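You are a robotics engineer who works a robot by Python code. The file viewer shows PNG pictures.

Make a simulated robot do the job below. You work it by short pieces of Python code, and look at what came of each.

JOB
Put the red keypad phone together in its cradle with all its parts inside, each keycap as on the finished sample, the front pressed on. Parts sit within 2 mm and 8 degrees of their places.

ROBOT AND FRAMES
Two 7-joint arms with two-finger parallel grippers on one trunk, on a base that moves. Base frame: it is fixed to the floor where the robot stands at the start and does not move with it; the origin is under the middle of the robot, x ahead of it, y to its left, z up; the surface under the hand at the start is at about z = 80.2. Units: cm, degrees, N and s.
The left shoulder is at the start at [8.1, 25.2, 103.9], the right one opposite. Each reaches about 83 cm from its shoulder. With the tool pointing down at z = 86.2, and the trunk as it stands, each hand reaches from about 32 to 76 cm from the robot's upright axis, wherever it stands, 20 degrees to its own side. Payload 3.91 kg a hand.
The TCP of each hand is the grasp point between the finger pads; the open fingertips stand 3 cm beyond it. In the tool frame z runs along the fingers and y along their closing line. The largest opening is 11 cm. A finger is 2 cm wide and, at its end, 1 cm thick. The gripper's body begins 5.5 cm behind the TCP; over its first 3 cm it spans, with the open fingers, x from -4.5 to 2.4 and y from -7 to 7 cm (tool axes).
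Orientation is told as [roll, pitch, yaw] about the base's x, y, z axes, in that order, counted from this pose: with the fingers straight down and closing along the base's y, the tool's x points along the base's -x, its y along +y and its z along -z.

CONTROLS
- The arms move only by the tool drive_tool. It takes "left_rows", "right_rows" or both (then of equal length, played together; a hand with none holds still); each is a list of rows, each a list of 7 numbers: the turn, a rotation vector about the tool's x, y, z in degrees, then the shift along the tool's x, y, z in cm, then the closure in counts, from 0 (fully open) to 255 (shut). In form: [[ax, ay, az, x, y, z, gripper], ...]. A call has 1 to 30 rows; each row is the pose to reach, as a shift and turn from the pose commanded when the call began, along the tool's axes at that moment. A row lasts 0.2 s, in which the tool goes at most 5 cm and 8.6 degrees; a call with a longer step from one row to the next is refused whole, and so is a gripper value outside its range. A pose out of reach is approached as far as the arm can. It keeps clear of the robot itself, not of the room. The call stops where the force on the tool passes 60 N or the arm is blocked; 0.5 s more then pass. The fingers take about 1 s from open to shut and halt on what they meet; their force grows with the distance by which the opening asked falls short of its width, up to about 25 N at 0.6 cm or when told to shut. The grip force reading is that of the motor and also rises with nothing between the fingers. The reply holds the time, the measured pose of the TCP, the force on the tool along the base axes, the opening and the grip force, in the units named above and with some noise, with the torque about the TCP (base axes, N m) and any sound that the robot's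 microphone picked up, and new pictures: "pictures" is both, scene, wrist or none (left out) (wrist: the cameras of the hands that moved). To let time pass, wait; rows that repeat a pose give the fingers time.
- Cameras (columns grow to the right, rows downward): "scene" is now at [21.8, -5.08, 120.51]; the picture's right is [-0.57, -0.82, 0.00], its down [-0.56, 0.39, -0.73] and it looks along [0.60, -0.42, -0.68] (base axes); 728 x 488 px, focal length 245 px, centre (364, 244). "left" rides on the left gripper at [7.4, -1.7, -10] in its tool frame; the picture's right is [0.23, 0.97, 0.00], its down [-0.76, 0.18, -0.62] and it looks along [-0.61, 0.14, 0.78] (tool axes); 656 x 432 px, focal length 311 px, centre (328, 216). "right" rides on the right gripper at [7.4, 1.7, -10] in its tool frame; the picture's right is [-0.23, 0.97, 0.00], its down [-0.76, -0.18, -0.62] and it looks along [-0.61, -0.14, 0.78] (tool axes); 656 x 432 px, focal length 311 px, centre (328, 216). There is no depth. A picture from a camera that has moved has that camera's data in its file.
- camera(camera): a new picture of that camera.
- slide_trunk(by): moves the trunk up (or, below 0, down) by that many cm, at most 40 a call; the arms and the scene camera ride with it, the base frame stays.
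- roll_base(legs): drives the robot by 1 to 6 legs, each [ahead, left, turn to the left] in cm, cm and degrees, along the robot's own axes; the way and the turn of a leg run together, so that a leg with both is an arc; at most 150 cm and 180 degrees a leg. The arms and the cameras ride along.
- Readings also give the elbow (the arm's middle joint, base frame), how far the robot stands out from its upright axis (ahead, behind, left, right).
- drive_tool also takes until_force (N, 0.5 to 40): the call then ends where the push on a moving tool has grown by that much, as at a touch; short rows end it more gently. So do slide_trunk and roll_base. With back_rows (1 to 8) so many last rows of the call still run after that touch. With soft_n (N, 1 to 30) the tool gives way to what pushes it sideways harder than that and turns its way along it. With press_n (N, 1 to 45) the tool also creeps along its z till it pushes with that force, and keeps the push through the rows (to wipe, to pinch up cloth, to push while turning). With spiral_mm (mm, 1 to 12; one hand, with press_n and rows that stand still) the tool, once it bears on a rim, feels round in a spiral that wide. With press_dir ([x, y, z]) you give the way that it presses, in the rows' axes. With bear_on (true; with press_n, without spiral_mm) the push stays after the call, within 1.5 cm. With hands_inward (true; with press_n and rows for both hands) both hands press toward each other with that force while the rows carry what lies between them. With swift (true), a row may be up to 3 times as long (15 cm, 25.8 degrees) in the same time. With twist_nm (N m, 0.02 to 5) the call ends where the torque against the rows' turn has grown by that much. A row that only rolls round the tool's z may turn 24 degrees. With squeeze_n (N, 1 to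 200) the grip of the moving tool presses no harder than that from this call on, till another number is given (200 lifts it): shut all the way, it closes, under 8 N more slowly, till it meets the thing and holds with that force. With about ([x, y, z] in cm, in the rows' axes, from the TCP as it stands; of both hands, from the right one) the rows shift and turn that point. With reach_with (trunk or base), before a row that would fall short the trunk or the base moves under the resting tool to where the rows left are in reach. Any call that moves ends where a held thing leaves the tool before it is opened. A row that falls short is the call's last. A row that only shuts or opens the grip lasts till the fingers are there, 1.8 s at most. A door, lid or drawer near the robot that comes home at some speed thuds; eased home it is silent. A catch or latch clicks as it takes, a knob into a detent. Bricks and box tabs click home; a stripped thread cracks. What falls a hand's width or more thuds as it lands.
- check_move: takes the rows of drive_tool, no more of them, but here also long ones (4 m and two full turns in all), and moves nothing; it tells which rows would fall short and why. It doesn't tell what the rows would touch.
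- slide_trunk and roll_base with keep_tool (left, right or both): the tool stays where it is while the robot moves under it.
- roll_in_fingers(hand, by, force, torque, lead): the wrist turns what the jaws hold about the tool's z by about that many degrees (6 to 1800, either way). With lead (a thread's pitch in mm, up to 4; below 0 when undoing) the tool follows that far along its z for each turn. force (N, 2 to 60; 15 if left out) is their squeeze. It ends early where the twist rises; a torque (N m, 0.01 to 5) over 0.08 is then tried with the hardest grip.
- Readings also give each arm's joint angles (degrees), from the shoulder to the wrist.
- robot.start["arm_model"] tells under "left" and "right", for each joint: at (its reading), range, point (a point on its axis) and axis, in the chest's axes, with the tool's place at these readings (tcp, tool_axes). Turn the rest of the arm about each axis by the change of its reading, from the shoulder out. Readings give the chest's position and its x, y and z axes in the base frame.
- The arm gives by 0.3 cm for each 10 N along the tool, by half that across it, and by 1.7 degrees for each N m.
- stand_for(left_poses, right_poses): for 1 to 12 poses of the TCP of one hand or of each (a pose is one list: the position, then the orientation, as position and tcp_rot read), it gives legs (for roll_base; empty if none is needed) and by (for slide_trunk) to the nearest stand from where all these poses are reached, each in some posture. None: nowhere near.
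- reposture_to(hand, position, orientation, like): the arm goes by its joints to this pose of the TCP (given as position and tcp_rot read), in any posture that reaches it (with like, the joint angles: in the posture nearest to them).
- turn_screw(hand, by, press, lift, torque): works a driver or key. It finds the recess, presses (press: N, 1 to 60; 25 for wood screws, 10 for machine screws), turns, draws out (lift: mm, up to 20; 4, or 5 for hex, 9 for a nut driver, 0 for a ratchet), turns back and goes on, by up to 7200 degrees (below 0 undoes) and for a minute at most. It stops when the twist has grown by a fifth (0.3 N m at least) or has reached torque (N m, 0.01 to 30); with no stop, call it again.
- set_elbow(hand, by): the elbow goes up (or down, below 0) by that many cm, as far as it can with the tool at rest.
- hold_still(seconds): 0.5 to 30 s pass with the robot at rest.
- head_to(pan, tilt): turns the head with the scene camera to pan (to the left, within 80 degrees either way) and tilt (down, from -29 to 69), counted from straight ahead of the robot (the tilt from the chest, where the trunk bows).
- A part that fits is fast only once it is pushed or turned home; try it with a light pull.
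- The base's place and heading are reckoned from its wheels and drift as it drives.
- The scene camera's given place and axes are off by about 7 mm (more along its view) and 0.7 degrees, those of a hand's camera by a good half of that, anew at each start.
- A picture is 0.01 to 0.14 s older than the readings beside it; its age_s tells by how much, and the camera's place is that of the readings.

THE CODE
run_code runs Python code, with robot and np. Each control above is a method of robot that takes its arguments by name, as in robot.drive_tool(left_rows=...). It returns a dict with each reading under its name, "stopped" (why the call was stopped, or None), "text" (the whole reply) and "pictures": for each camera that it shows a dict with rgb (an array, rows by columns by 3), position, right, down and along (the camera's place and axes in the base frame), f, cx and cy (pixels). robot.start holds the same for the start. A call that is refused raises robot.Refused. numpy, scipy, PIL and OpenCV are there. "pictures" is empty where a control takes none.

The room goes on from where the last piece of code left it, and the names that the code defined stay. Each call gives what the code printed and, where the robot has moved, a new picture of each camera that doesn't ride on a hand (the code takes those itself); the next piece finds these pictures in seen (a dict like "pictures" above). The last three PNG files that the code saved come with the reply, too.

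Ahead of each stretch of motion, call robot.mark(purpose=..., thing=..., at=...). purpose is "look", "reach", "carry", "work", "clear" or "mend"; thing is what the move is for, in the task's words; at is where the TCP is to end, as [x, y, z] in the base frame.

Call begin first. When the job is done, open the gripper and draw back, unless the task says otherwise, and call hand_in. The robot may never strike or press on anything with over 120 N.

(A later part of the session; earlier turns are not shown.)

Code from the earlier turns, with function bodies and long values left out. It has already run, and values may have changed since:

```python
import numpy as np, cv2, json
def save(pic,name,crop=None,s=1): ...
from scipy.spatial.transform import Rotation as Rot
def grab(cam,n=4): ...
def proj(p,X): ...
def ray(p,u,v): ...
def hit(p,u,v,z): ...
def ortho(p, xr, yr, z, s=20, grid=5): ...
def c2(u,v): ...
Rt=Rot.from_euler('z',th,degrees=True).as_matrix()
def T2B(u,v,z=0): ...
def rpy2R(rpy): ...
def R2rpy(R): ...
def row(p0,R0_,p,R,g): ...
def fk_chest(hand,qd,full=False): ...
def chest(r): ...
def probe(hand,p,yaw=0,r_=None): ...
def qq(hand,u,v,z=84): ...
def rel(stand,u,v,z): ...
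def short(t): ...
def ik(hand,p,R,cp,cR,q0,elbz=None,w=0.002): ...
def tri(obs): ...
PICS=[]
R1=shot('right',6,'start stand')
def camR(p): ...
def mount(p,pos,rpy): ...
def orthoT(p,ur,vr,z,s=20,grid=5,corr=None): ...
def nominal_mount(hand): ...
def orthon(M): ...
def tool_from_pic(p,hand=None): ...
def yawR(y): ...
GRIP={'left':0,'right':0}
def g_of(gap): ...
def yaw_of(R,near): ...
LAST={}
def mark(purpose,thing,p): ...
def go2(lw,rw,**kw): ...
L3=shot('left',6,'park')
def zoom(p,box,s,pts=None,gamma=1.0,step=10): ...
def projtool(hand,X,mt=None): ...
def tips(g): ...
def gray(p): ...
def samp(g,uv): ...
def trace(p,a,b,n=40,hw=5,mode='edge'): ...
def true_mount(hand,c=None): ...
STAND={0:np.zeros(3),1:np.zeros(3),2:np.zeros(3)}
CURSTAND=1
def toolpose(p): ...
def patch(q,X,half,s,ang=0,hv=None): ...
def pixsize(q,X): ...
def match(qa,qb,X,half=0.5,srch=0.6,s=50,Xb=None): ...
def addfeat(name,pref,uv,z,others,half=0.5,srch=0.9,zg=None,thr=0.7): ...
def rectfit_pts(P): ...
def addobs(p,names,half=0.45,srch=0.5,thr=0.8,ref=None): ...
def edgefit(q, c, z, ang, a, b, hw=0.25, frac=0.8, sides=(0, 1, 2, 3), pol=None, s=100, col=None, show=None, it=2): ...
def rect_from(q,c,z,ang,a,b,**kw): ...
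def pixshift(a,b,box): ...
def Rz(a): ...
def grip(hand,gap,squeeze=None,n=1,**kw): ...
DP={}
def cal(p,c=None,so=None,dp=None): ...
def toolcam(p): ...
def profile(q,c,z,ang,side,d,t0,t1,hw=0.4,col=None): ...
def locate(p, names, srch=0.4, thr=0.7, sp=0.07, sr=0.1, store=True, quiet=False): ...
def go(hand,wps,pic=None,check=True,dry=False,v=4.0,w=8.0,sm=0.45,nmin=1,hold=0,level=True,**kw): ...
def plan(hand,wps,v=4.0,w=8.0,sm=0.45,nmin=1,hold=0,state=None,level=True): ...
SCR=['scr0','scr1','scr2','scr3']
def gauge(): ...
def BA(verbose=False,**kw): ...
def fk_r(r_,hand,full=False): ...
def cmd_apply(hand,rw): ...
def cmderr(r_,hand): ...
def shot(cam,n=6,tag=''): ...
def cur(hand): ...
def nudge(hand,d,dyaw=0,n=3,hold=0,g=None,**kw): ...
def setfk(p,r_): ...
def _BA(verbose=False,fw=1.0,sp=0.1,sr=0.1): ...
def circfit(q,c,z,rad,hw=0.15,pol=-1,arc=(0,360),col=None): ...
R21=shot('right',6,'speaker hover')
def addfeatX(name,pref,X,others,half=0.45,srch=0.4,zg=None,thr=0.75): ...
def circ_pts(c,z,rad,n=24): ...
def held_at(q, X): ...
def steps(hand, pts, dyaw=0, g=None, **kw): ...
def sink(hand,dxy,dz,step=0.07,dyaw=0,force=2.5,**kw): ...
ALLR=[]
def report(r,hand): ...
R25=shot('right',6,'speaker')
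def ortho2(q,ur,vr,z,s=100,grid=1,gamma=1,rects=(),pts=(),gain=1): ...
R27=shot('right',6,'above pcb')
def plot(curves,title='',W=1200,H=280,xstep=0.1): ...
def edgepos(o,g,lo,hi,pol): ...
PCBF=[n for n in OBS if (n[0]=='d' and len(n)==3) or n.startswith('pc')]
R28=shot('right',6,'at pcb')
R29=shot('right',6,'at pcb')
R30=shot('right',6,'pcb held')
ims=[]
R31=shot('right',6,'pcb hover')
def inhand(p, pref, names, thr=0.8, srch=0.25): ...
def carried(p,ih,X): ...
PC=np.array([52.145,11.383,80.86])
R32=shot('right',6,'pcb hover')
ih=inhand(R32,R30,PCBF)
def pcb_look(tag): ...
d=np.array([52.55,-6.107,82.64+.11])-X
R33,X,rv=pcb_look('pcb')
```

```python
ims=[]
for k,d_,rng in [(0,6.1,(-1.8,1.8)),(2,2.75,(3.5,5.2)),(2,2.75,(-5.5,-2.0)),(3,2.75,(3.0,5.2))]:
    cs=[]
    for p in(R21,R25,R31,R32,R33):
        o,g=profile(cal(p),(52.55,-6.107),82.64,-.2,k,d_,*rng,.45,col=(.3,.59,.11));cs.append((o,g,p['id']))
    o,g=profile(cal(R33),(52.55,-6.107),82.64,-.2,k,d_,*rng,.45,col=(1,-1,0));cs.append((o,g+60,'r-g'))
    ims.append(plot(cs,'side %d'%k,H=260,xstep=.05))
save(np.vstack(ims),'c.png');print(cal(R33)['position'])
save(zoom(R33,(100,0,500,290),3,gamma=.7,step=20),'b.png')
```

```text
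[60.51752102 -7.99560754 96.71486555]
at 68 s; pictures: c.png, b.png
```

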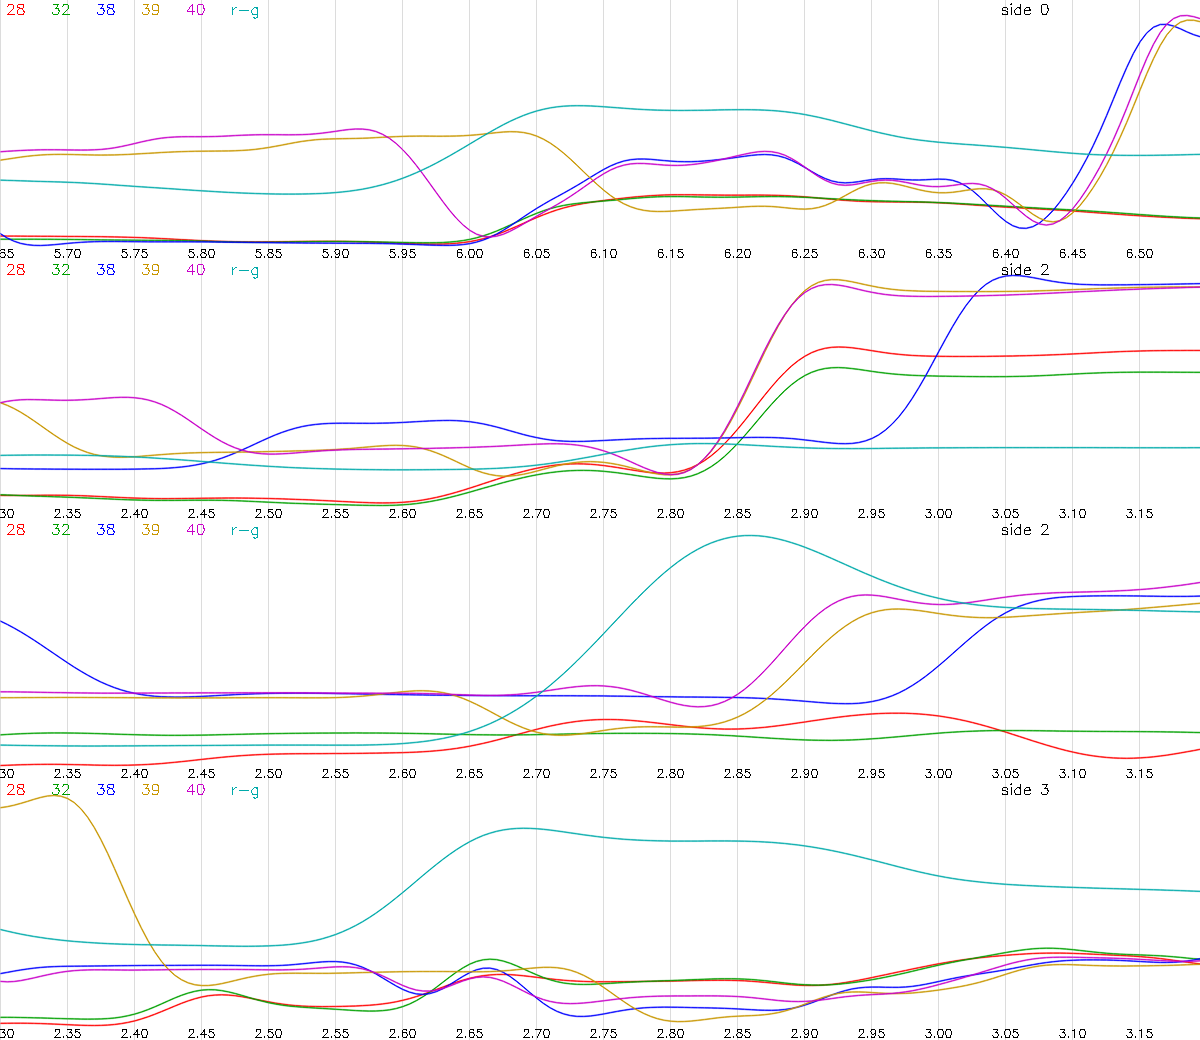

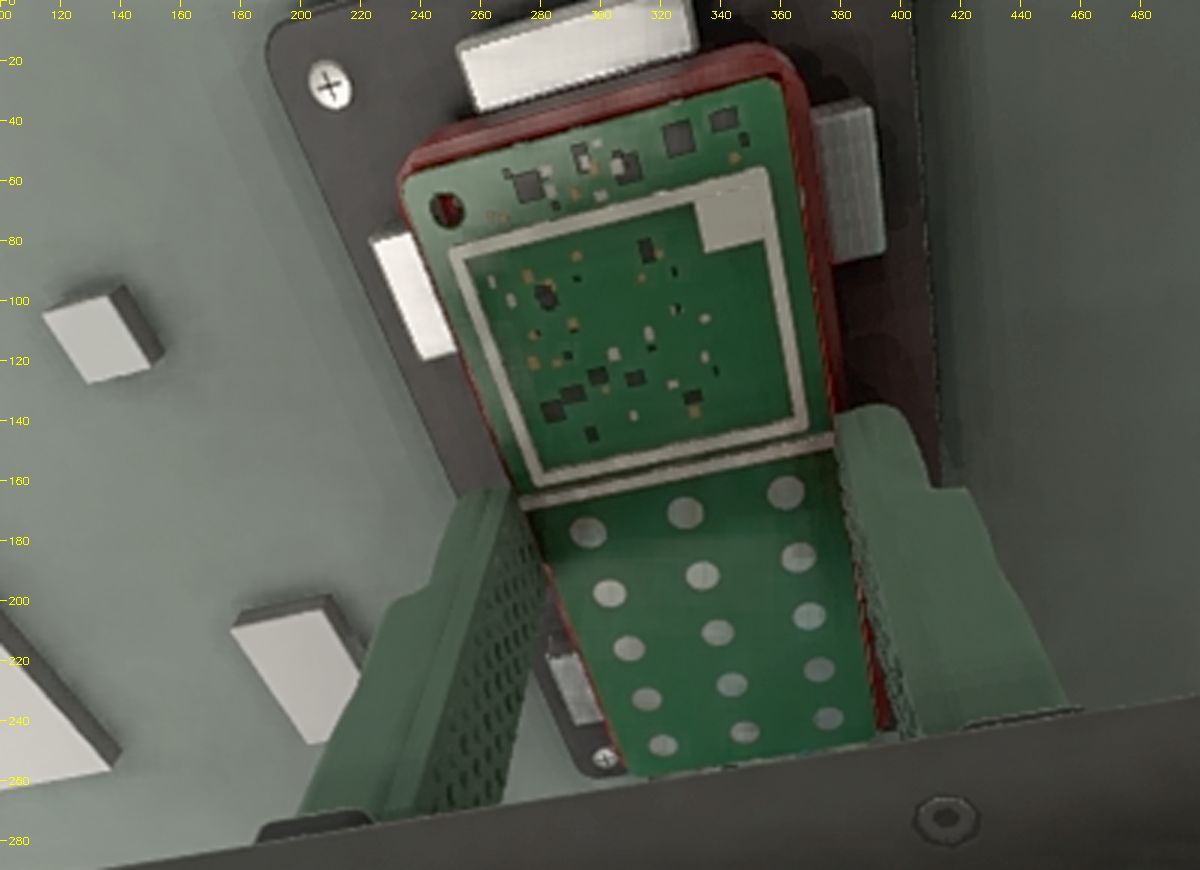

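```python
d=np.array([0.01,-0.05,-0.11])
r=steps('right',[d*.35,d*.75,d,d],dyaw=0.18,until_force=2.5)
R34,X,rv=pcb_look('pcb')
```

```text
right t=68.6 p=[52.82 -6.14 85.85] rpy=[ 0.15 -0.29] yaw=180.21 gap=5.22 gf=11.7 F=[-0.5 -0.4 -0.5] el=[ 67. -34. 107.] q=[131, 24, -94, 129, 95, -85, -58] 
   fk moved [-0.017  0.002 -0.097] 0.5 asked [ 0.01 -0.05 -0.11] 0.18
located 41 dp [ 0.026  0.093 -0.043  0.01  -0.02  -0.062] n 3 rms 0.05 []
slip [-0.002 -0.005 -0.001  0.052 -0.004  0.036] board [52.533 -6.058 82.701] [-0.3   0.07  0.29] err [-0.017  0.049  0.061]
at 69 s; pictures: scene
```

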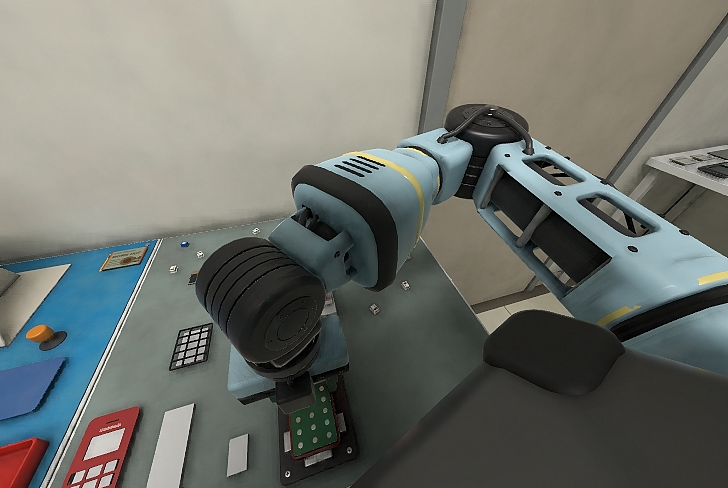

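```python
for h,r_ in ALLR:
    p,R=fk_r(r_,h);print(r_['time_s'],r_[h+'_joint angles'],r_['chest position'],r_['chest axes'][0][2],p.round(3),R2rpy(R).round(2),'| L',r_['left_joint angles'],r_['left_position'])
```

```text
53.9 [130.5, 26.6, -95.0, 124.8, 93.8, -85.0, -64.0] [18.77, -18.08, 104.34] -0.5585 [56.149 -6.036 85.014] [  0.09  -0.12 179.99] | L [145.9, 69.8, -80.9, 113.5, -69.9, 113.6, -131.3] [56.49, 15.49, 103.39]
54.6 [130.4, 26.6, -95.1, 124.8, 93.7, -85.0, -64.0] [18.76, -18.08, 104.34] -0.5585 [56.139 -6.071 84.911] [  0.18  -0.14 179.99] | L [145.9, 69.8, -80.9, 113.5, -69.9, 113.6, -131.3] [56.49, 15.49, 103.4]
55.2 [130.4, 26.6, -95.1, 124.8, 93.7, -85.0, -64.0] [18.76, -18.08, 104.34] -0.5585 [56.139 -6.071 84.911] [  0.18  -0.14 179.99] | L [145.9, 69.8, -80.9, 113.5, -69.9, 113.6, -131.3] [56.49, 15.49, 103.4]
57.9 [132.4, -4.3, -90.9, 93.9, 97.9, -88.1, -63.9] [18.76, -18.07, 104.33] -0.5585 [52.229 11.399 88.325] [   0.      0.46 -179.88] | L [145.9, 69.8, -80.9, 113.5, -69.8, 113.6, -131.3] [56.48, 15.5, 103.39]
60.8 [128.7, -4.2, -94.7, 93.4, 94.7, -84.5, -64.4] [18.76, -18.18, 104.43] -0.5578 [52.774 11.403 84.222] [ -0.08  -0.26 179.8 ] | L [145.8, 69.8, -81.0, 113.6, -69.9, 113.5, -131.4] [56.49, 15.49, 103.39]
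61.8 [128.5, -4.3, -94.9, 93.7, 94.4, -84.3, -63.9] [18.76, -18.18, 104.43] -0.5578 [52.577 11.381 83.975] [ -0.1  -0.2 179.7] | L [145.8, 69.8, -81.0, 113.6, -69.9, 113.5, -131.4] [56.49, 15.49, 103.4]
62.8 [128.5, -4.3, -94.9, 93.7, 94.4, -84.3, -63.9] [18.76, -18.18, 104.43] -0.5578 [52.577 11.381 83.975] [ -0.1   -0.2  179.71] | L [145.8, 69.8, -81.0, 113.6, -69.9, 113.5, -131.4] [56.49, 15.49, 103.4]
65.4 [131.8, 23.8, -92.9, 128.8, 96.1, -85.7, -56.9] [18.6, -18.19, 104.49] -0.5573 [52.589 -6.058 86.602] [  0.13  -0.2  179.7 ] | L [145.4, 69.8, -80.6, 113.6, -70.0, 113.5, -131.3] [56.49, 15.49, 103.39]
66.6 [131.2, 24.4, -93.4, 128.7, 95.2, -85.5, -57.6] [18.6, -18.2, 104.49] -0.5573 [52.971 -6.222 86.105] [  0.06  -0.2  179.71] | L [145.4, 69.8, -80.6, 113.6, -70.0, 113.5, -131.3] [56.49, 15.48, 103.4]
67.6 [131.0, 24.1, -93.5, 128.7, 95.0, -85.5, -57.3] [18.6, -18.19, 104.49] -0.5573 [52.832 -6.141 85.95 ] [  0.16  -0.22 179.71] | L [145.4, 69.8, -80.6, 113.6, -70.0, 113.5, -131.3] [56.49, 15.49, 103.39]
68.6 [130.9, 24.1, -93.6, 128.7, 94.9, -85.4, -57.8] [18.6, -18.19, 104.49] -0.5573 [52.815 -6.139 85.853] [   0.15   -0.29 -179.79] | L [145.4, 69.8, -80.6, 113.6, -70.0, 113.5, -131.3] [56.49, 15.49, 103.39]
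at 69 s; pictures: none, as the robot has not moved
```

```python
Rr_=Rz(4.44)@Rt
for p in PICS:
    if p['cam']=='right' and p['id'] in DP and p.get('stand')==1:
        q=cal(p);print(p['id'],p['tag'][:12].ljust(12),'base',(Rt@q['tp']).round(2),R2rpy(Rt@q['R']).round(2),' robot',(Rz(4.44)@(Rt@q['tp']-[12.32,-17.75,0])).round(2),R2rpy(Rr_@q['R']).round(2))
```

```text
1 stand1       base [ 54.58 -45.9  103.05] [ -0.14   0.18 -22.34]  robot [ 44.31 -24.79 103.05] [ -0.14   0.18 -17.9 ]
4 above batter base [ 75.61 -51.45  89.99] [  0.22   0.21 -41.69]  robot [ 65.71 -28.7   89.99] [  0.22   0.21 -37.25]
9 at battery   base [ 76.8  -51.43  84.77] [ -0.21  -0.16 -43.03]  robot [ 66.89 -28.58  84.77] [ -0.21  -0.16 -38.59]
11 at battery   base [ 78.25 -46.45  84.74] [ -0.1   -0.23 -43.04]  robot [ 67.95 -23.51  84.74] [ -0.1   -0.23 -38.6 ]
13 at battery   base [ 78.2  -46.47  84.83] [ -0.11  -0.16 -43.  ]  robot [ 67.91 -23.54  84.83] [ -0.11  -0.16 -38.56]
14 at battery   base [ 78.99 -42.43  84.45] [ -0.19  -0.26 -43.44]  robot [ 68.38 -19.44  84.45] [ -0.19  -0.26 -39.  ]
15 battery, tab base [ 79.31 -42.28  83.27] [  0.14   0.09 -43.12]  robot [ 68.69 -19.27  83.27] [  0.14   0.09 -38.68]
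17 carry        base [ 51.82 -44.21  91.89] [  0.03  -0.1  157.19]  robot [ 41.43 -23.33  91.89] [  0.03  -0.1  161.63]
18 above bay    base [ 44.11 -25.28  89.47] [   0.17   -0.37 -112.82]  robot [32.28 -5.05 89.47] [   0.17   -0.37 -108.38]
19 battery hove base [ 44.23 -25.1   85.5 ] [   0.25    0.12 -112.93]  robot [32.38 -4.85 85.5 ] [   0.25    0.12 -108.49]
20 battery hove base [ 43.97 -24.85  85.08] [   0.27    0.11 -112.89]  robot [32.11 -4.63 85.08] [   0.27    0.11 -108.45]
21 battery hove base [ 44.   -24.9   84.93] [   0.36    0.2  -112.9 ]  robot [32.14 -4.67 84.93] [   0.36    0.2  -108.46]
22 battery hove base [ 44.11 -25.1   84.93] [   0.3     0.14 -112.96]  robot [32.27 -4.87 84.93] [   0.3     0.14 -108.52]
23 battery down base [ 44.13 -25.04  84.74] [   0.16    0.24 -112.96]  robot [32.28 -4.8  84.74] [   0.16    0.24 -108.52]
24 battery plac base [ 45.17 -25.    88.48] [   0.05   -0.34 -112.99]  robot [33.31 -4.69 88.48] [   0.05   -0.34 -108.55]
25 above speake base [ 69.34 -23.41  88.14] [ -0.23  -0.08 157.46]  robot [57.28 -1.23 88.14] [ -0.23  -0.08 161.9 ]
28 speaker hove base [ 49.35 -27.23  86.17] [  0.06  -0.21 157.34]  robot [37.66 -6.58 86.17] [  0.06  -0.21 161.78]
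29 speaker hove base [ 49.37 -27.18  85.11] [  0.18  -0.18 157.4 ]  robot [37.66 -6.53 85.11] [  0.18  -0.18 161.84]
30 speaker down base [ 49.46 -27.09  84.85] [  0.15  -0.13 157.37]  robot [37.75 -6.43 84.85] [  0.15  -0.13 161.81]
31 speaker      base [ 49.35 -27.24  84.99] [  0.13  -0.16 157.37]  robot [37.65 -6.59 84.99] [  0.13  -0.16 161.81]
32 speaker      base [ 49.36 -27.24  84.89] [  0.18  -0.17 157.37]  robot [37.66 -6.59 84.89] [  0.18  -0.17 161.81]
33 speaker rele base [ 49.35 -27.24  84.89] [  0.17  -0.15 157.37]  robot [37.65 -6.59 84.89] [  0.17  -0.15 161.81]
34 above pcb    base [52.52 -9.66 88.31] [  0.02   0.43 157.41]  robot [39.45 11.18 88.31] [  0.02   0.43 161.85]
35 at pcb       base [53.03 -9.78 84.21] [ -0.06  -0.23 157.15]  robot [39.97 11.1  84.21] [ -0.06  -0.23 161.59]
36 at pcb       base [52.79 -9.7  83.99] [ -0.12  -0.18 157.16]  robot [39.73 11.16 83.99] [ -0.12  -0.18 161.6 ]
37 pcb held     base [52.79 -9.7  83.97] [ -0.11  -0.2  157.17]  robot [39.72 11.16 83.97] [ -0.11  -0.2  161.61]
38 pcb hover    base [ 46.2  -25.79  86.55] [  0.12  -0.16 157.07]  robot [34.4  -5.39 86.55] [  0.12  -0.16 161.51]
39 pcb hover    base [ 46.5  -26.11  86.02] [  0.07  -0.21 156.98]  robot [34.72 -5.69 86.02] [  0.07  -0.21 161.42]
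40 pcb          base [ 46.43 -25.93  85.92] [  0.14  -0.2  157.01]  robot [34.65 -5.51 85.92] [  0.14  -0.2  161.45]
41 pcb          base [ 46.44 -25.93  85.81] [  0.14  -0.27 157.5 ]  robot [34.65 -5.52 85.81] [  0.14  -0.27 161.94]
at 69 s; pictures: none, as the robot has not moved
```

```python
for h,r_ in ALLR:
    p,R=fk_r(r_,h);print(r_['time_s'],'fk',p.round(2),R2rpy(R).round(2),'read',(Rt.T@np.array(r_[h+'_position'])).round(2),R2rpy(Rt.T@rpy2R(r_[h+'_tcp_rot'])).round(2),'raw base',r_[h+'_position'],r_[h+'_tcp_rot'])
for p in PICS[25:]:
    if 'raw' in p: print(p['id'],'cam',p['raw'][0].round(2),R2rpy(p['raw'][1]).round(2),'vis',cal(p)['tp'].round(2),R2rpy(cal(p)['R']).round(2),p['age_s'])
```

```text
53.9 fk [56.15 -6.04 85.01] [  0.09  -0.12 179.99] read [56.13 -6.29 85.07] [   0.1    -0.1  -179.95] raw base [49.38, -27.42, 85.07] [0.1, -0.1, 157.4]
54.6 fk [56.14 -6.07 84.91] [  0.18  -0.14 179.99] read [55.98 -6.21 84.85] [   0.1    -0.1  -179.95] raw base [49.27, -27.29, 84.85] [0.1, -0.1, 157.4]
55.2 fk [56.14 -6.07 84.91] [  0.18  -0.14 179.99] read [55.98 -6.21 84.85] [   0.1    -0.1  -179.95] raw base [49.27, -27.29, 84.85] [0.1, -0.1, 157.4]
57.9 fk [52.23 11.4  88.33] [   0.      0.46 -179.88] read [52.24 11.23 88.23] [  0.     0.5  179.85] raw base [52.53, -9.76, 88.23] [0.0, 0.5, 157.2]
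60.8 fk [52.77 11.4  84.22] [ -0.08  -0.26 179.8 ] read [52.79 11.36 84.25] [ -0.1   -0.2  179.65] raw base [53.09, -9.85, 84.25] [-0.1, -0.2, 157.0]
61.8 fk [52.58 11.38 83.98] [ -0.1  -0.2 179.7] read [52.52 11.28 84.  ] [ -0.1   -0.2  179.65] raw base [52.81, -9.82, 84.0] [-0.1, -0.2, 157.0]
62.8 fk [52.58 11.38 83.97] [ -0.1   -0.2  179.71] read [52.53 11.27 83.99] [ -0.1   -0.2  179.65] raw base [52.82, -9.83, 83.99] [-0.1, -0.2, 157.0]
65.4 fk [52.59 -6.06 86.6 ] [  0.13  -0.2  179.7 ] read [52.65 -6.02 86.62] [  0.2   -0.4  179.75] raw base [46.27, -25.83, 86.62] [0.2, -0.4, 157.1]
66.6 fk [52.97 -6.22 86.11] [  0.06  -0.2  179.71] read [52.98 -6.4  86.09] [  0.1   -0.3  179.75] raw base [46.43, -26.31, 86.09] [0.1, -0.3, 157.1]
67.6 fk [52.83 -6.14 85.95] [  0.16  -0.22 179.71] read [52.87 -6.16 85.93] [  0.2   -0.4  179.75] raw base [46.42, -26.05, 85.93] [0.2, -0.4, 157.1]
68.6 fk [52.82 -6.14 85.85] [   0.15   -0.29 -179.79] read [52.82 -6.15 85.94] [   0.2    -0.3  -179.75] raw base [46.38, -26.02, 85.94] [0.2, -0.3, 157.6]
25 cam [73.18  5.14 88.17] [  -0.14    0.12 -179.9 ] vis [73.    5.1  88.14] [  -0.23   -0.08 -179.88] 0.028
26 cam [73.24  5.13 83.65] [ -0.21   0.1  179.99] vis [73.04  5.08 83.64] [ -0.14   0.04 180.  ] 0.016
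27 cam [73.23  5.2  83.33] [ -0.13   0.17 179.99] vis [73.11  5.16 83.33] [  -0.14    0.03 -179.99] 0.022
28 cam [56.06 -6.13 86.21] [   0.14   -0.11 -179.99] vis [56.03 -6.12 86.17] [  0.06  -0.21 179.99] 0.034
29 cam [56.21 -6.06 85.27] [   0.11   -0.13 -179.8 ] vis [56.02 -6.06 85.11] [   0.18   -0.18 -179.94] 0.038
30 cam [56.11 -6.03 84.89] [   0.08   -0.07 -179.95] vis [56.07 -5.95 84.85] [   0.15   -0.13 -179.98] 0.037
31 cam [56.1  -6.18 85.05] [   0.14   -0.06 -179.91] vis [56.03 -6.13 84.99] [   0.13   -0.16 -179.98] 0.047
32 cam [56.01 -6.16 84.87] [   0.14   -0.14 -179.98] vis [56.04 -6.13 84.89] [   0.18   -0.17 -179.97] 0.016
33 cam [56.   -6.16 84.87] [   0.15   -0.14 -179.98] vis [56.03 -6.13 84.89] [   0.17   -0.15 -179.98] 0.018
34 cam [52.18 11.29 88.3 ] [  -0.03    0.44 -179.93] vis [52.19 11.31 88.31] [   0.02    0.43 -179.94] 0.026
35 cam [52.75 11.36 84.23] [ -0.17  -0.23 179.88] vis [52.7  11.4  84.21] [ -0.06  -0.23 179.8 ] 0.042
36 cam [52.61 11.22 83.95] [ -0.08  -0.11 179.83] vis [52.45 11.38 83.99] [ -0.12  -0.18 179.81] 0.045
37 cam [52.61 11.22 83.94] [ -0.08  -0.12 179.82] vis [52.45 11.38 83.97] [ -0.11  -0.2  179.82] 0.048
38 cam [52.71 -6.03 86.62] [  0.22  -0.16 179.72] vis [52.57 -6.   86.55] [  0.12  -0.16 179.73] 0.017
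39 cam [53.02 -6.26 86.03] [  0.18  -0.22 179.8 ] vis [52.97 -6.19 86.02] [  0.07  -0.21 179.63] 0.02
40 cam [53.01 -6.11 86.02] [  0.18  -0.18 179.81] vis [52.84 -6.04 85.92] [  0.14  -0.2  179.67] 0.023
41 cam [52.87 -6.1  85.83] [   0.16   -0.25 -179.63] vis [52.84 -6.05 85.81] [   0.14   -0.27 -179.85] 0.027
at 69 s; pictures: none, as the robot has not moved
```

```python
def steps2(hand,pts,g=None,**kw):
    # rows through (du,dv,dz,dyaw[,droll_u,dpitch_v]) offsets from the commanded pose
    r0=LAST['r'];p0,R=fk_r(r0,hand);Z=Rz(-STAND[CURSTAND][2]);g=GRIP[hand] if g is None else g
    rows=[[*(R.T@Z@np.array([d[4] if len(d)>4 else 0,d[5] if len(d)>5 else 0,d[3]])).round(3).tolist(),*(R.T@Z@np.array(d[:3],float)).round(4).tolist(),g] for d in pts]
    r=robot.drive_tool(**{hand+'_rows':rows},**kw);GRIP[hand]=rows[-1][6];report(r,hand)
    p1,R1_=fk_r(r,hand);print('   fk moved',(p1-p0).round(3),Rot.from_matrix(R1_@R.T).as_rotvec(degrees=True).round(2),'asked',np.round(pts[-1],3))
    return r
r=steps2('right',[(0.005,-.02,0,-1.4),(0.01,-.04,0,-1.4),(0.012,-.045,0,-.29),(0.012,-.045,0,-.29)],until_force=2.5)
R35,X,rv=pcb_look('pcb')
```

```text
right t=69.6 p=[52.83 -6.16 85.81] rpy=[ 0.22 -0.25] yaw=179.92 gap=5.22 gf=11.8 F=[-0.3 -0.4  0.1] el=[ 67. -34. 107.] q=[131, 24, -94, 129, 95, -86, -58] 
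   fk moved [ 0.017 -0.02  -0.047] [-0.06 -0.04 -0.29] asked [ 0.012 -0.045  0.    -0.29 ]
located 42 dp [ 0.007  0.106  0.006  0.024 -0.031 -0.049] n 3 rms 0.11 []
slip [-0.003 -0.005 -0.     0.062 -0.017  0.036] board [52.534 -6.066 82.702] [-0.36  0.03  0.02] err [-0.016  0.041  0.062]
at 70 s; pictures: scene
```

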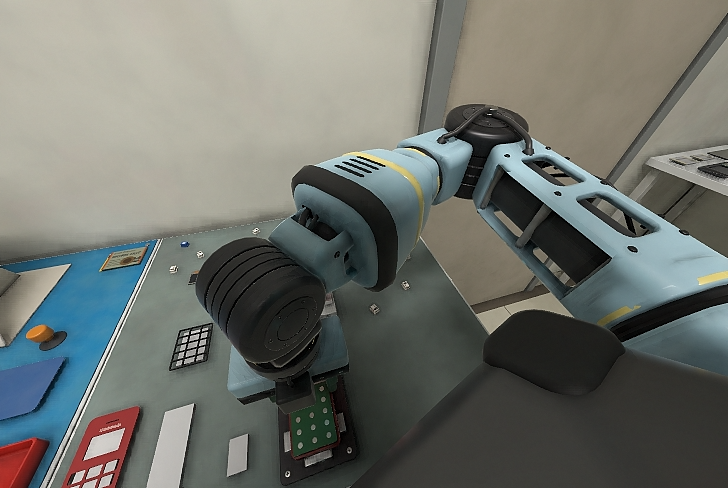

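```python
r=steps2('right',[(0.004,0,.25,0),(0.004,0,0,0),(0.004,0,0,0)],until_force=2.5)
R36,X,rv=pcb_look('pcb')
```

```text
right t=70.6 p=[52.76 -6.11 86.01] rpy=[ 0.14 -0.27] yaw=179.91 gap=5.22 gf=11.9 F=[ 0.  -0.5  0.3] el=[ 67. -34. 108.] q=[132, 24, -94, 129, 96, -85, -58] 
   fk moved [-0.075  0.053  0.201] [ 0.07  0.03 -0.01] asked [0.004 0.    0.    0.   ]
located 43 dp [ 0.079  0.061 -0.139  0.006 -0.055 -0.063] n 3 rms 0.08 []
slip [-0.002 -0.005  0.001  0.068 -0.021  0.028] board [52.529 -6.055 82.758] [-0.31  0.04 -0.  ] err [-0.021  0.052  0.118]
at 71 s; pictures: scene
```

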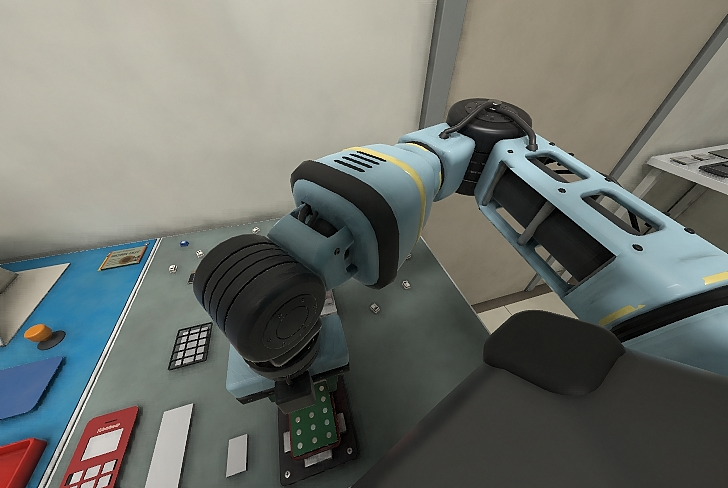

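```python
for h,r_ in ALLR[-3:]:
    p,R=fk_r(r_,h);print(r_['time_s'],r_[h+'_joint angles'],r_['chest position'],r_['chest axes'],p.round(3),(Rt.T@np.array(r_[h+'_position'])).round(2),'| L',r_['left_joint angles'],r_['left_position'],r_['trunk travel left (down, up)'])
R36b,X,rv=pcb_look('pcb');print(R36['raw'][0],R36b['raw'][0],R36['spread'])
```

```text
68.6 [130.9, 24.1, -93.6, 128.7, 94.9, -85.4, -57.8] [18.6, -18.19, 104.49] [[0.8278, -0.0642, -0.5573], [0.0774, 0.997, 0.0], [0.5557, -0.0431, 0.8303]] [52.815 -6.139 85.853] [52.82 -6.15 85.94] | L [145.4, 69.8, -80.6, 113.6, -70.0, 113.5, -131.3] [56.49, 15.49, 103.39] [-29.4, 22.1]
69.6 [130.8, 24.1, -93.6, 128.7, 94.8, -85.5, -57.5] [18.6, -18.19, 104.49] [[0.8278, -0.0642, -0.5573], [0.0774, 0.997, 0.0], [0.5557, -0.0431, 0.8303]] [52.832 -6.159 85.806] [52.81 -6.15 85.93] | L [145.4, 69.8, -80.6, 113.6, -70.0, 113.5, -131.3] [56.49, 15.49, 103.39] [-29.4, 22.1]
70.6 [132.1, 24.0, -93.9, 128.7, 95.7, -84.9, -57.5] [18.6, -18.18, 104.32] [[0.8262, -0.0641, -0.5597], [0.0773, 0.997, 0.0], [0.558, -0.0433, 0.8287]] [52.757 -6.106 86.008] [52.81 -6.04 86.02] | L [145.8, 69.7, -80.3, 113.4, -69.8, 114.0, -131.2] [56.48, 15.49, 103.43] [-29.4, 22.1]
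located 44 dp [ 0.079  0.061 -0.139  0.006 -0.054 -0.064] n 3 rms 0.08 []
slip [-0.002 -0.005  0.001  0.066 -0.021  0.028] board [52.529 -6.055 82.757] [-0.31  0.04 -0.  ] err [-0.021  0.052  0.117]
[52.89537653 -6.08525509 85.82246946] [52.89537653 -6.08525509 85.82246946] [0. 0. 0.]
at 71 s; pictures: none, as the robot has not moved
```

```python
Lx=shot('left',4,'park')
print(pixshift(L3,Lx,(200,10,420,160)),pixshift(L3,Lx,(420,150,520,200)),Lx['raw'][0],toolpose(L3)[0])
for h,r_ in ALLR:
    p,R=fk_r(r_,'left');print(r_['time_s'],p.round(3),R2rpy(R).round(2))
```

```text
[ 0.12 -0.38] [-0.06 -0.39] [ 46.22933029  36.00436316 103.41052094] [ 46.15491442  35.99890472 103.41179079]
53.9 [ 46.312  36.198 103.246] [-0.01 -0.02 18.36]
54.6 [ 46.303  36.194 103.246] [-0.01 -0.02 18.36]
55.2 [ 46.303  36.194 103.246] [-0.01 -0.02 18.36]
57.9 [ 46.28   36.179 103.233] [-0.07  0.05 18.33]
60.8 [ 46.346  36.059 103.244] [-0.    0.05 18.19]
61.8 [ 46.348  36.059 103.246] [ 0.    0.05 18.19]
62.8 [ 46.346  36.059 103.244] [-0.    0.05 18.19]
65.4 [ 46.237  35.989 103.285] [-0.07 -0.02 18.28]
66.6 [ 46.243  35.98  103.288] [-0.06 -0.02 18.28]
67.6 [ 46.237  35.989 103.285] [-0.07 -0.02 18.28]
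68.6 [ 46.237  35.989 103.285] [-0.07 -0.02 18.28]
69.6 [ 46.237  35.989 103.285] [-0.07 -0.02 18.28]
70.6 [ 46.14   36.031 103.431] [ 0.02 -0.06 18.34]
at 71 s; pictures: none, as the robot has not moved
```

```python
r=steps2('right',[(0,0,0,0)]*3)
R37,X,rv=pcb_look('pcb');print(r['right_joint angles'],r['chest position'])
```

```text
right t=71.2 p=[52.76 -6.12 86.01] rpy=[ 0.14 -0.27] yaw=179.90 gap=5.22 gf=12.1 F=[-0.5 -0.5  0.1] el=[ 67. -34. 108.] q=[132, 24, -94, 129, 96, -85, -58] 
   extra: {'right_mean force': [-0.38, -0.12, -0.19]}
   fk moved [ 0.004 -0.011 -0.   ] [ 0.  0. -0.] asked [0 0 0 0]
located 46 dp [ 0.069  0.079 -0.168  0.002 -0.047 -0.082] n 3 rms 0.08 []
slip [-0.002 -0.003 -0.001  0.028 -0.006  0.034] board [52.523 -6.048 82.73 ] [-0.28  0.03 -0.03] err [-0.027  0.059  0.09 ]
[132.1, 24.0, -93.9, 128.7, 95.7, -84.9, -57.5] [18.6, -18.19, 104.32]
at 71 s; pictures: scene
```

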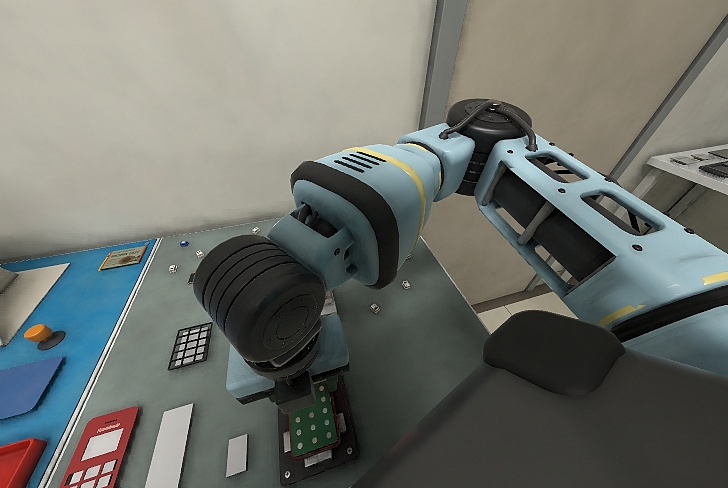

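```python
r=steps2('right',[(0.027,.11,0,0),(0.027,-.059,0,0),(0.027,-.059,0,0),(0.027,-.059,0,0)])
R38,X,rv=pcb_look('pcb');print(r['right_joint angles'],r['chest position'])
```

```text
right t=72.1 p=[52.81 -6.26 86.11] rpy=[ 0.14 -0.22] yaw=180.01 gap=5.22 gf=11.8 F=[-0.5 -0.4  0.1] el=[ 67. -34. 107.] q=[132, 24, -94, 129, 96, -85, -58] 
   extra: {'right_mean force': [-0.54, 0.07, -0.11]}
   fk moved [ 0.054 -0.148  0.1  ] [ 0.01 -0.06  0.11] asked [ 0.027 -0.059  0.     0.   ]
located 47 dp [ 0.069  0.098 -0.188  0.005 -0.032 -0.164] n 3 rms 0.09 []
slip [-0.002 -0.003  0.     0.023 -0.009  0.033] board [52.58  -6.176 82.808] [-0.26 -0.01 -0.01] err [ 0.03  -0.069  0.168]
[132.2, 24.3, -93.8, 128.9, 95.8, -85.0, -57.7] [18.6, -18.19, 104.32]
at 72 s; pictures: scene
```

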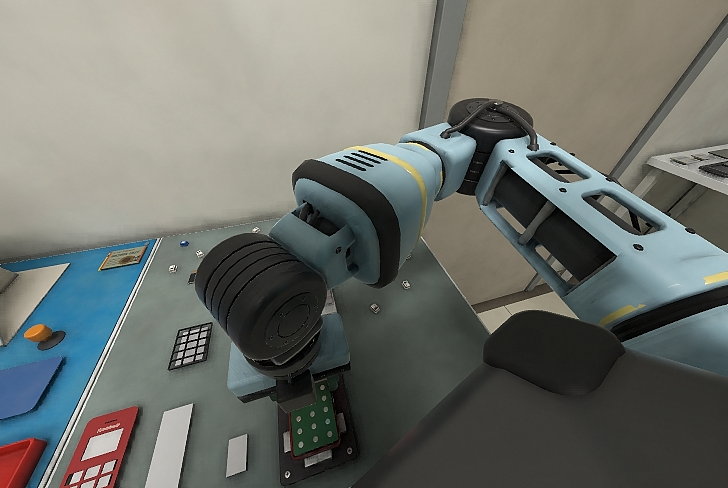

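```python
r=steps2('right',[(0.0,-.13,-.05,0),(-0.015,.045,-.12,0),(-0.015,.045,-.12,0),(-0.015,.045,-.12,0)],until_force=2.5)
R39,X,rv=pcb_look('pcb');print(r['right_joint angles'],r['chest position'])
```

```text
right t=73.3 p=[52.87 -6.22 85.88] rpy=[ 0.11 -0.23] yaw=179.92 gap=5.22 gf=12.3 F=[ 0.6 -0.1  0.2] el=[ 67. -34. 107.] q=[132, 24, -94, 129, 95, -85, -58] stopped in row 4 (right hand): the force on the tool changed by as much as was asked; the commanded pose now l
   extra: {'right_mean force': [0.3, -1.46, 2.03]}
   fk moved [ 0.059  0.043 -0.232] [ 0.02  0.02 -0.09] asked [-0.015  0.045 -0.12   0.   ]
located 48 dp [ 0.044  0.051 -0.13  -0.006 -0.054 -0.051] n 3 rms 0.11 []
slip [ 0.003 -0.003 -0.004  0.028  0.112  0.064] board [52.616 -6.18  82.637] [-0.26 -0.13 -0.01] err [ 0.066 -0.073 -0.003]
[131.9, 24.3, -94.0, 128.8, 95.4, -84.9, -57.7] [18.6, -18.18, 104.32]
at 73 s; pictures: scene
```

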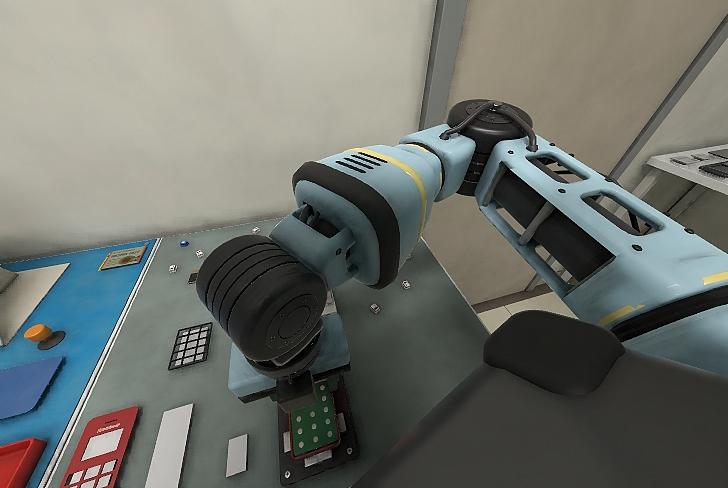

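```python
mark('work','circuit board',(52.85,-6.11,85.7))
r=steps2('right',[(-.075*t,.085*t,0,0) for t in(.25,.5,.75,1,1,1)],press_n=2)
print(r['text'].split('head pan')[-1])
R40,X,rv=pcb_look('pcb');print(r['right_joint angles'],r['chest position'])
save(zoom(R40,(200,0,420,270),4,gamma=.7,step=20),'b.png')
```

```text
right t=74.7 p=[52.82 -6.24 85.87] rpy=[ 0.27 -0.26] yaw=179.91 gap=5.22 gf=12.1 F=[ 0.7  0.5 -0.4] el=[ 67. -34. 107.] q=[132, 24, -94, 129, 96, -85, -58] 
   extra: {'right_mean force': [-0.08, -0.17, 1.84]}
   fk moved [-0.056 -0.017 -0.006] [-0.15  0.03 -0.01] asked [-0.075  0.085  0.     0.   ]
, tilt: [-34.9, 43.0]
located 49 dp [ 0.035  0.098 -0.14  -0.001 -0.062 -0.062] n 3 rms 0.15 []
slip [ 0.001 -0.001 -0.    -0.023  0.037  0.061] board [52.546 -6.157 82.617] [-0.35 -0.04 -0.03] err [-0.004 -0.05  -0.023]
[131.9, 24.2, -94.0, 128.8, 95.5, -85.0, -57.6] [18.6, -18.18, 104.32]
at 75 s; pictures: scene, b.png
```

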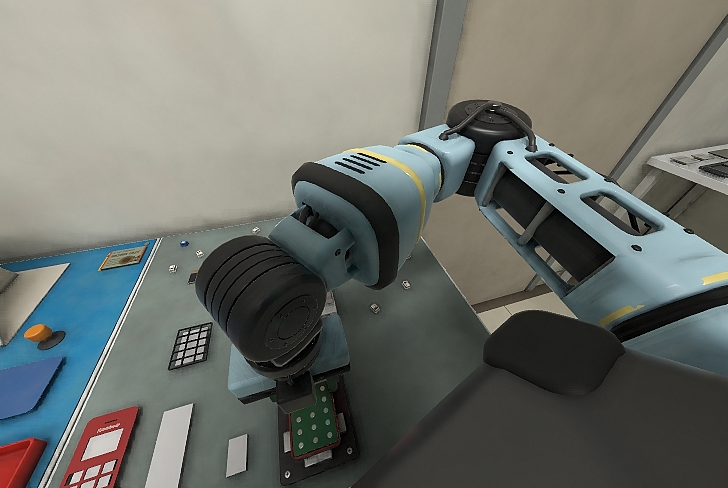

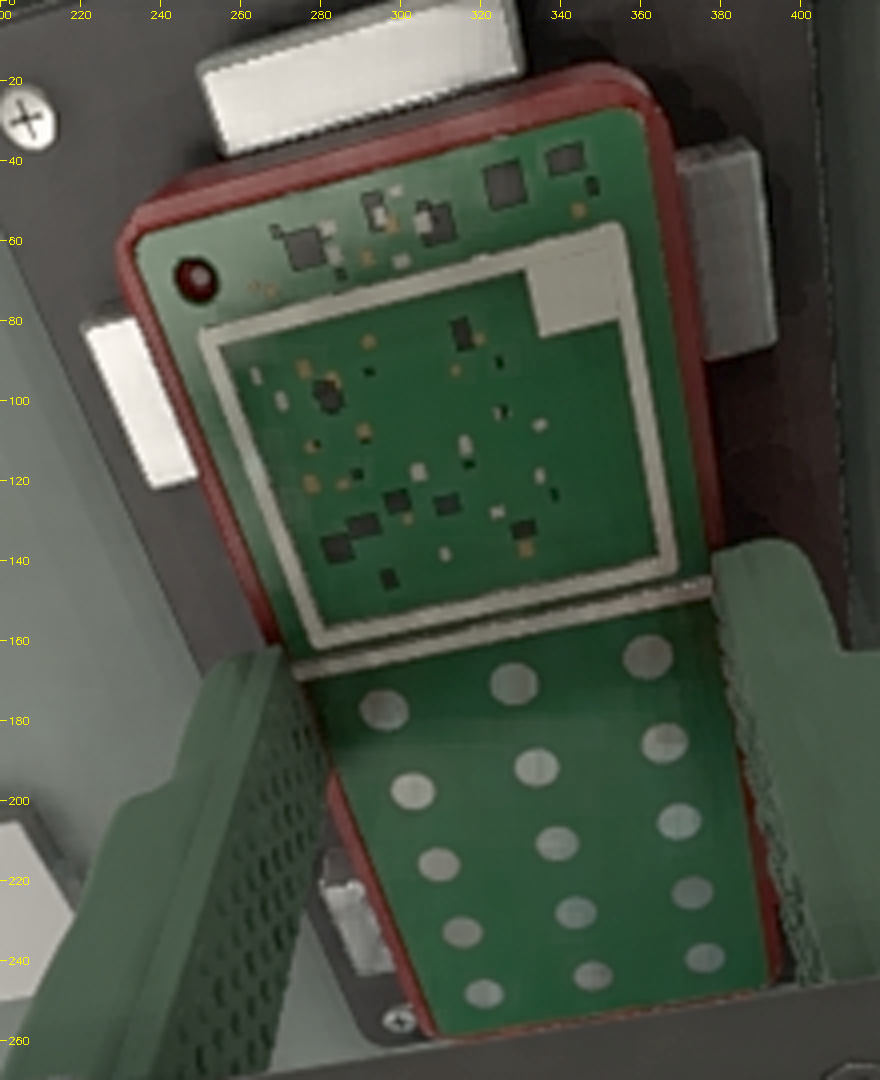

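```python
r=steps2('right',[(0,.07*t,0,0) for t in(.4,.8,1,1,1)],press_n=2)
R41,X,rv=pcb_look('pcb');print(r['right_joint angles'],r['chest position'])
save(zoom(R41,(200,0,420,270),4,gamma=.7,step=20),'b.png')
```

```text
right t=75.9 p=[52.84 -6.13 85.79] rpy=[ 0.07 -0.21] yaw=179.83 gap=5.22 gf=12.3 F=[ 0.6 -0.7  2.9] el=[ 67. -34. 107.] q=[132, 24, -94, 129, 95, -85, -58] 
   extra: {'right_mean force': [0.21, -0.02, 2.79]}
   fk moved [ 0.022  0.111 -0.082] [ 0.2  -0.05 -0.09] asked [0.   0.07 0.   0.  ]
located 50 dp [ 0.051  0.064 -0.157 -0.    -0.103  0.019] n 3 rms 0.16 []
slip [-0.    -0.004  0.001  0.042  0.013  0.041] board [52.59  -6.07  82.517] [-0.22 -0.11 -0.02] err [ 0.04   0.037 -0.123]
[131.8, 24.1, -94.1, 128.7, 95.2, -84.8, -57.5] [18.59, -18.19, 104.33]
at 76 s; pictures: scene, b.png
```

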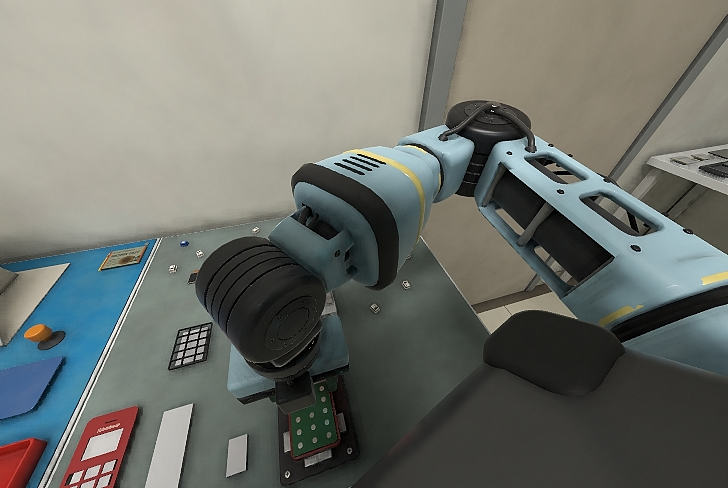

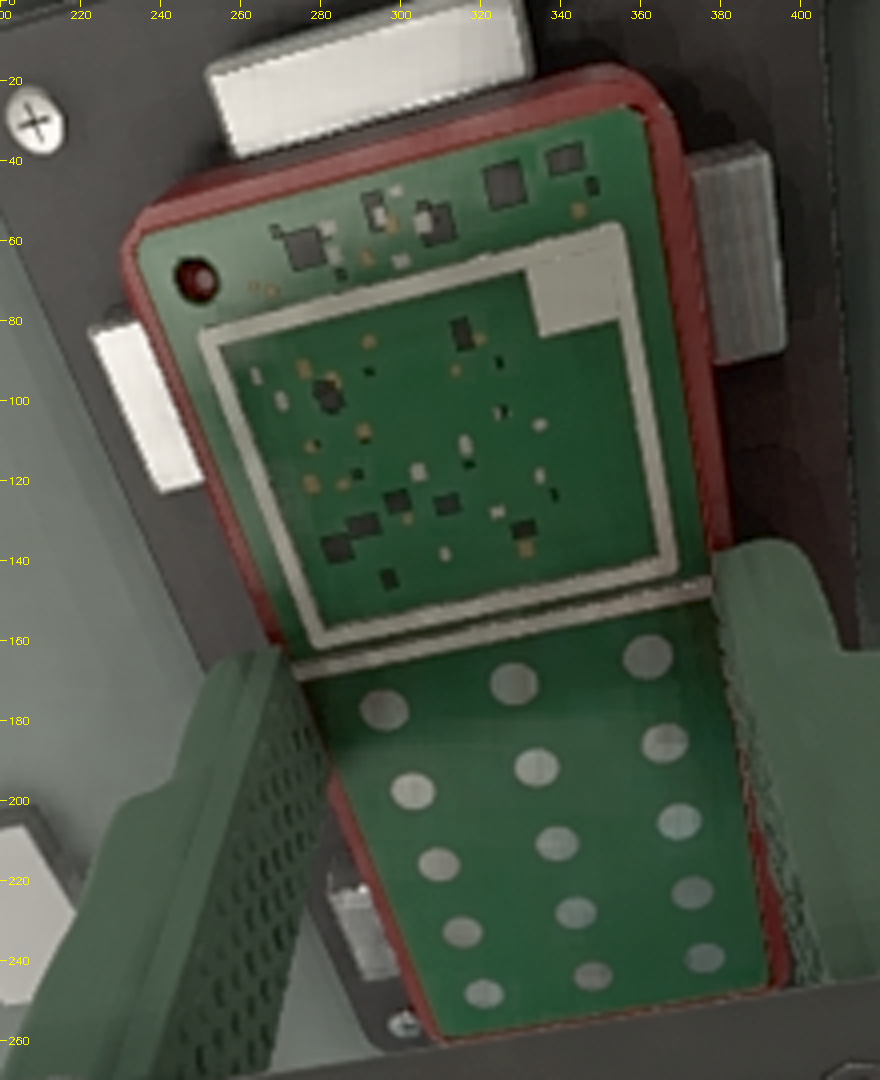

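```python
mark('clear','circuit board',(52.85,-6.07,85.7))
r=grip('right',5.8)
R42,X,rv=None,None,None
p=R42=shot('right',6,'pcb released');locate(p,SCR+['ris_s','ris_b'])
save(zoom(R42,(200,0,420,270),4,gamma=.7,step=20),'b.png')
def objpose(p,pref,names,guess,srch=.3,thr=.8):
    # guess: 4x4 map from the object's pick-time frame to the table; returns the refined map
    q=cal(p);Rg,tg=guess;f=dict(p);f['id']=9999;f['tp']=(Rg.T@(q['tp']-tg),Rg.T@q['R']);f['stand']=1
    used=locate(f,names,srch=srch,thr=thr,sp=1.,sr=3.,store=False,quiet=True);qq=cal(f);DP.pop(9999)
    R=q['R']@qq['R'].T;return R,q['tp']-R@qq['tp'],len(used)
Rg=np.eye(3);tg=np.array([52.57,-6.09,82.2])-PC
Ro,to,n=objpose(R42,R30,PCBF,(Rg,tg));print(n,Ro@PC+to,Rot.from_matrix(Ro).as_rotvec(degrees=True))
```

```text
right t=77.0 p=[52.82 -6.15 85.67] rpy=[ 0.24 -0.18] yaw=179.92 gap=5.79 gf=0.9 F=[ 0.2 -1.  -0.3] el=[ 67. -34. 107.] q=[132, 24, -94, 129, 95, -85, -58] 
   extra: {'right_mean force': [-0.25, -0.65, 0.98]}
located 51 dp [ 0.069  0.089 -0.113  0.012 -0.062 -0.121] n 3 rms 0.15 []
19 [52.58022431 -6.05285967 82.0919221 ] [ 0.1301466  -0.16542141 -0.4041686 ]
at 77 s; pictures: scene, b.png
```

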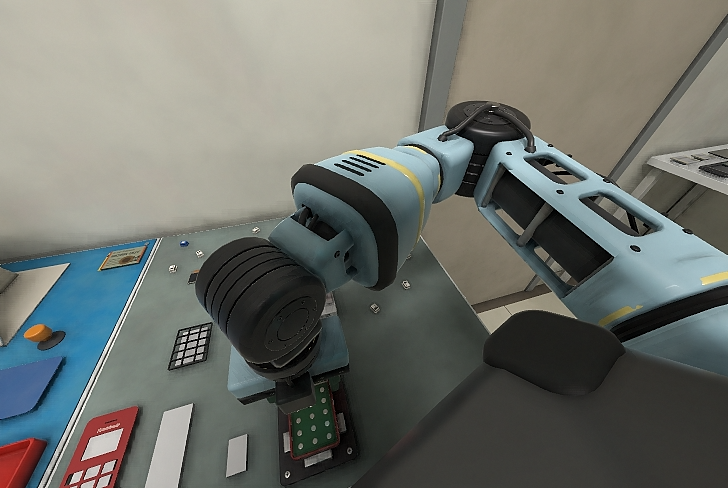

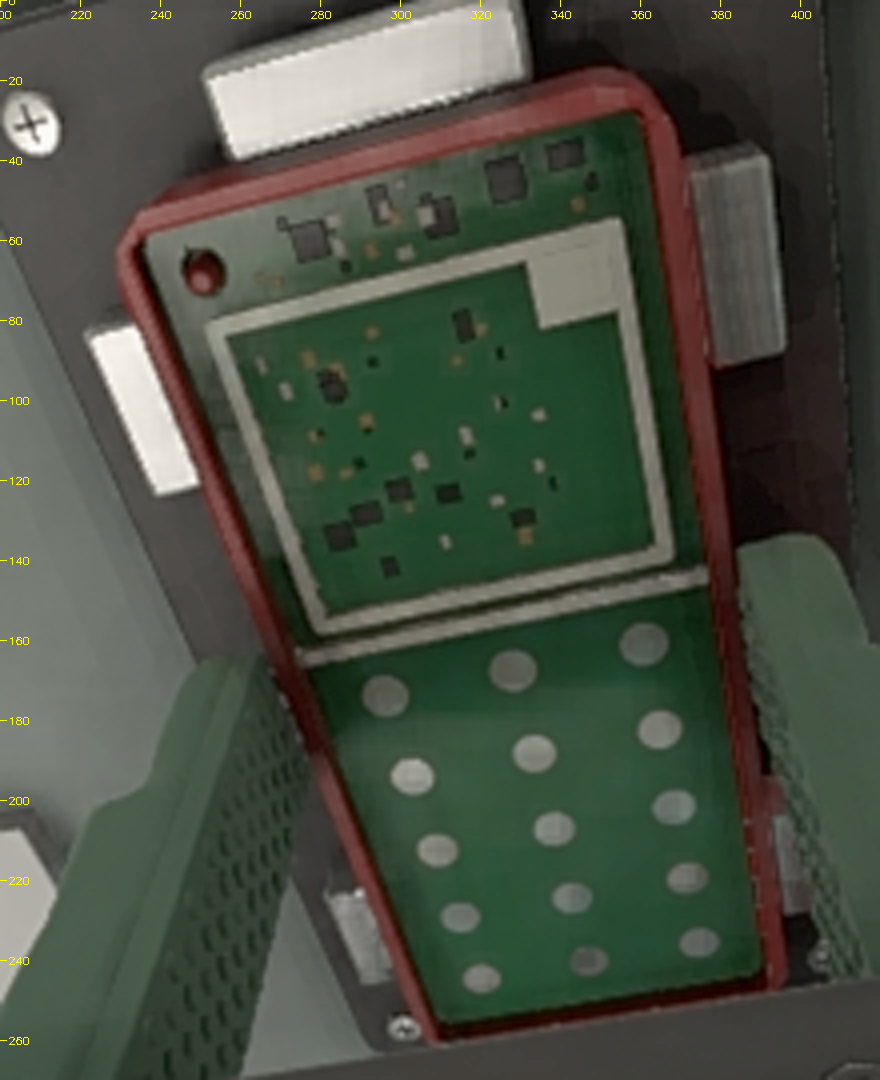

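```python
PCBT=(Ro,to)
r=go('right',[(52.86,-6.07,87,180,5.8,1.0),(53.3,-5.5,88.6,180,5.8,1.5)],pic=R42,sm=.3,hold=1)
R43=shot('right',6,'pcb placed');print(locate(R43,SCR+['ris_s','ris_b','ris_d']))
Ro,to,n=objpose(R43,R30,PCBF,PCBT);print(n,Ro@PC+to,Rot.from_matrix(Ro).as_rotvec(degrees=True))
save(ortho2(cal(R43),(45,60.5),(-10.5,-1.5),82.64,75,gamma=.7,gain=1.3,rects=[(52.55,-6.107,-.2,6.04,2.638)]),'a.png')
mark('reach','keypad frame',(65.8,11.3,84))
r=go('right',[(57,3,89,180,6.6),(65.8,11.3,88,180,6.6)],pic=R43,hold=1)
R44=shot('right',6,'above grid');print(locate(R44,SCR+['ris_s','ris_b','ris_d']))
save(zoom(R44,(0,0,656,300),2,step=50),'b.png')
save(ortho2(cal(R44),(61.5,70),(7.5,15.5),81.1,130,gamma=.7),'c.png')
```

```text
right t=78.5 p=[53.26 -5.58 88.74] rpy=[ 0.14 -0.15] yaw=179.82 gap=5.76 gf=0.0 F=[ 0.2  0.5 -0.3] el=[ 67. -33. 109.] q=[134, 24, -91, 127, 100, -87, -59] 
   raw move err [0.031 0.013 0.023] -0.18 reading-cam [ 0.04 -0.13 -0.08] rows 6
located 52 dp [ 0.037  0.069 -0.138  0.012 -0.059 -0.02 ] n 3 rms 0.08 []
['scr1', 'scr2', 'ris_s']
17 [52.56821562 -6.05029653 82.04326282] [-0.18613425 -0.09264001 -0.33423087]
right t=80.7 p=[65.51 11.27 88.21] rpy=[-0.06  0.19] yaw=180.59 gap=6.58 gf=0.0 F=[1.  0.2 0.5] el=[ 64. -19. 107.] q=[132, -1, -93, 74, 98, -89, -88] 
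   raw move err [-0.255  0.043  0.076] 0.59 reading-cam [ 0.04  0.1  -0.01] rows 9
located 53 dp [-0.048  0.112 -0.009  0.026  0.012 -0.016] n 1 rms 0.03 []
['ris_d']
at 81 s; pictures: scene, a.png, b.png, c.png
```

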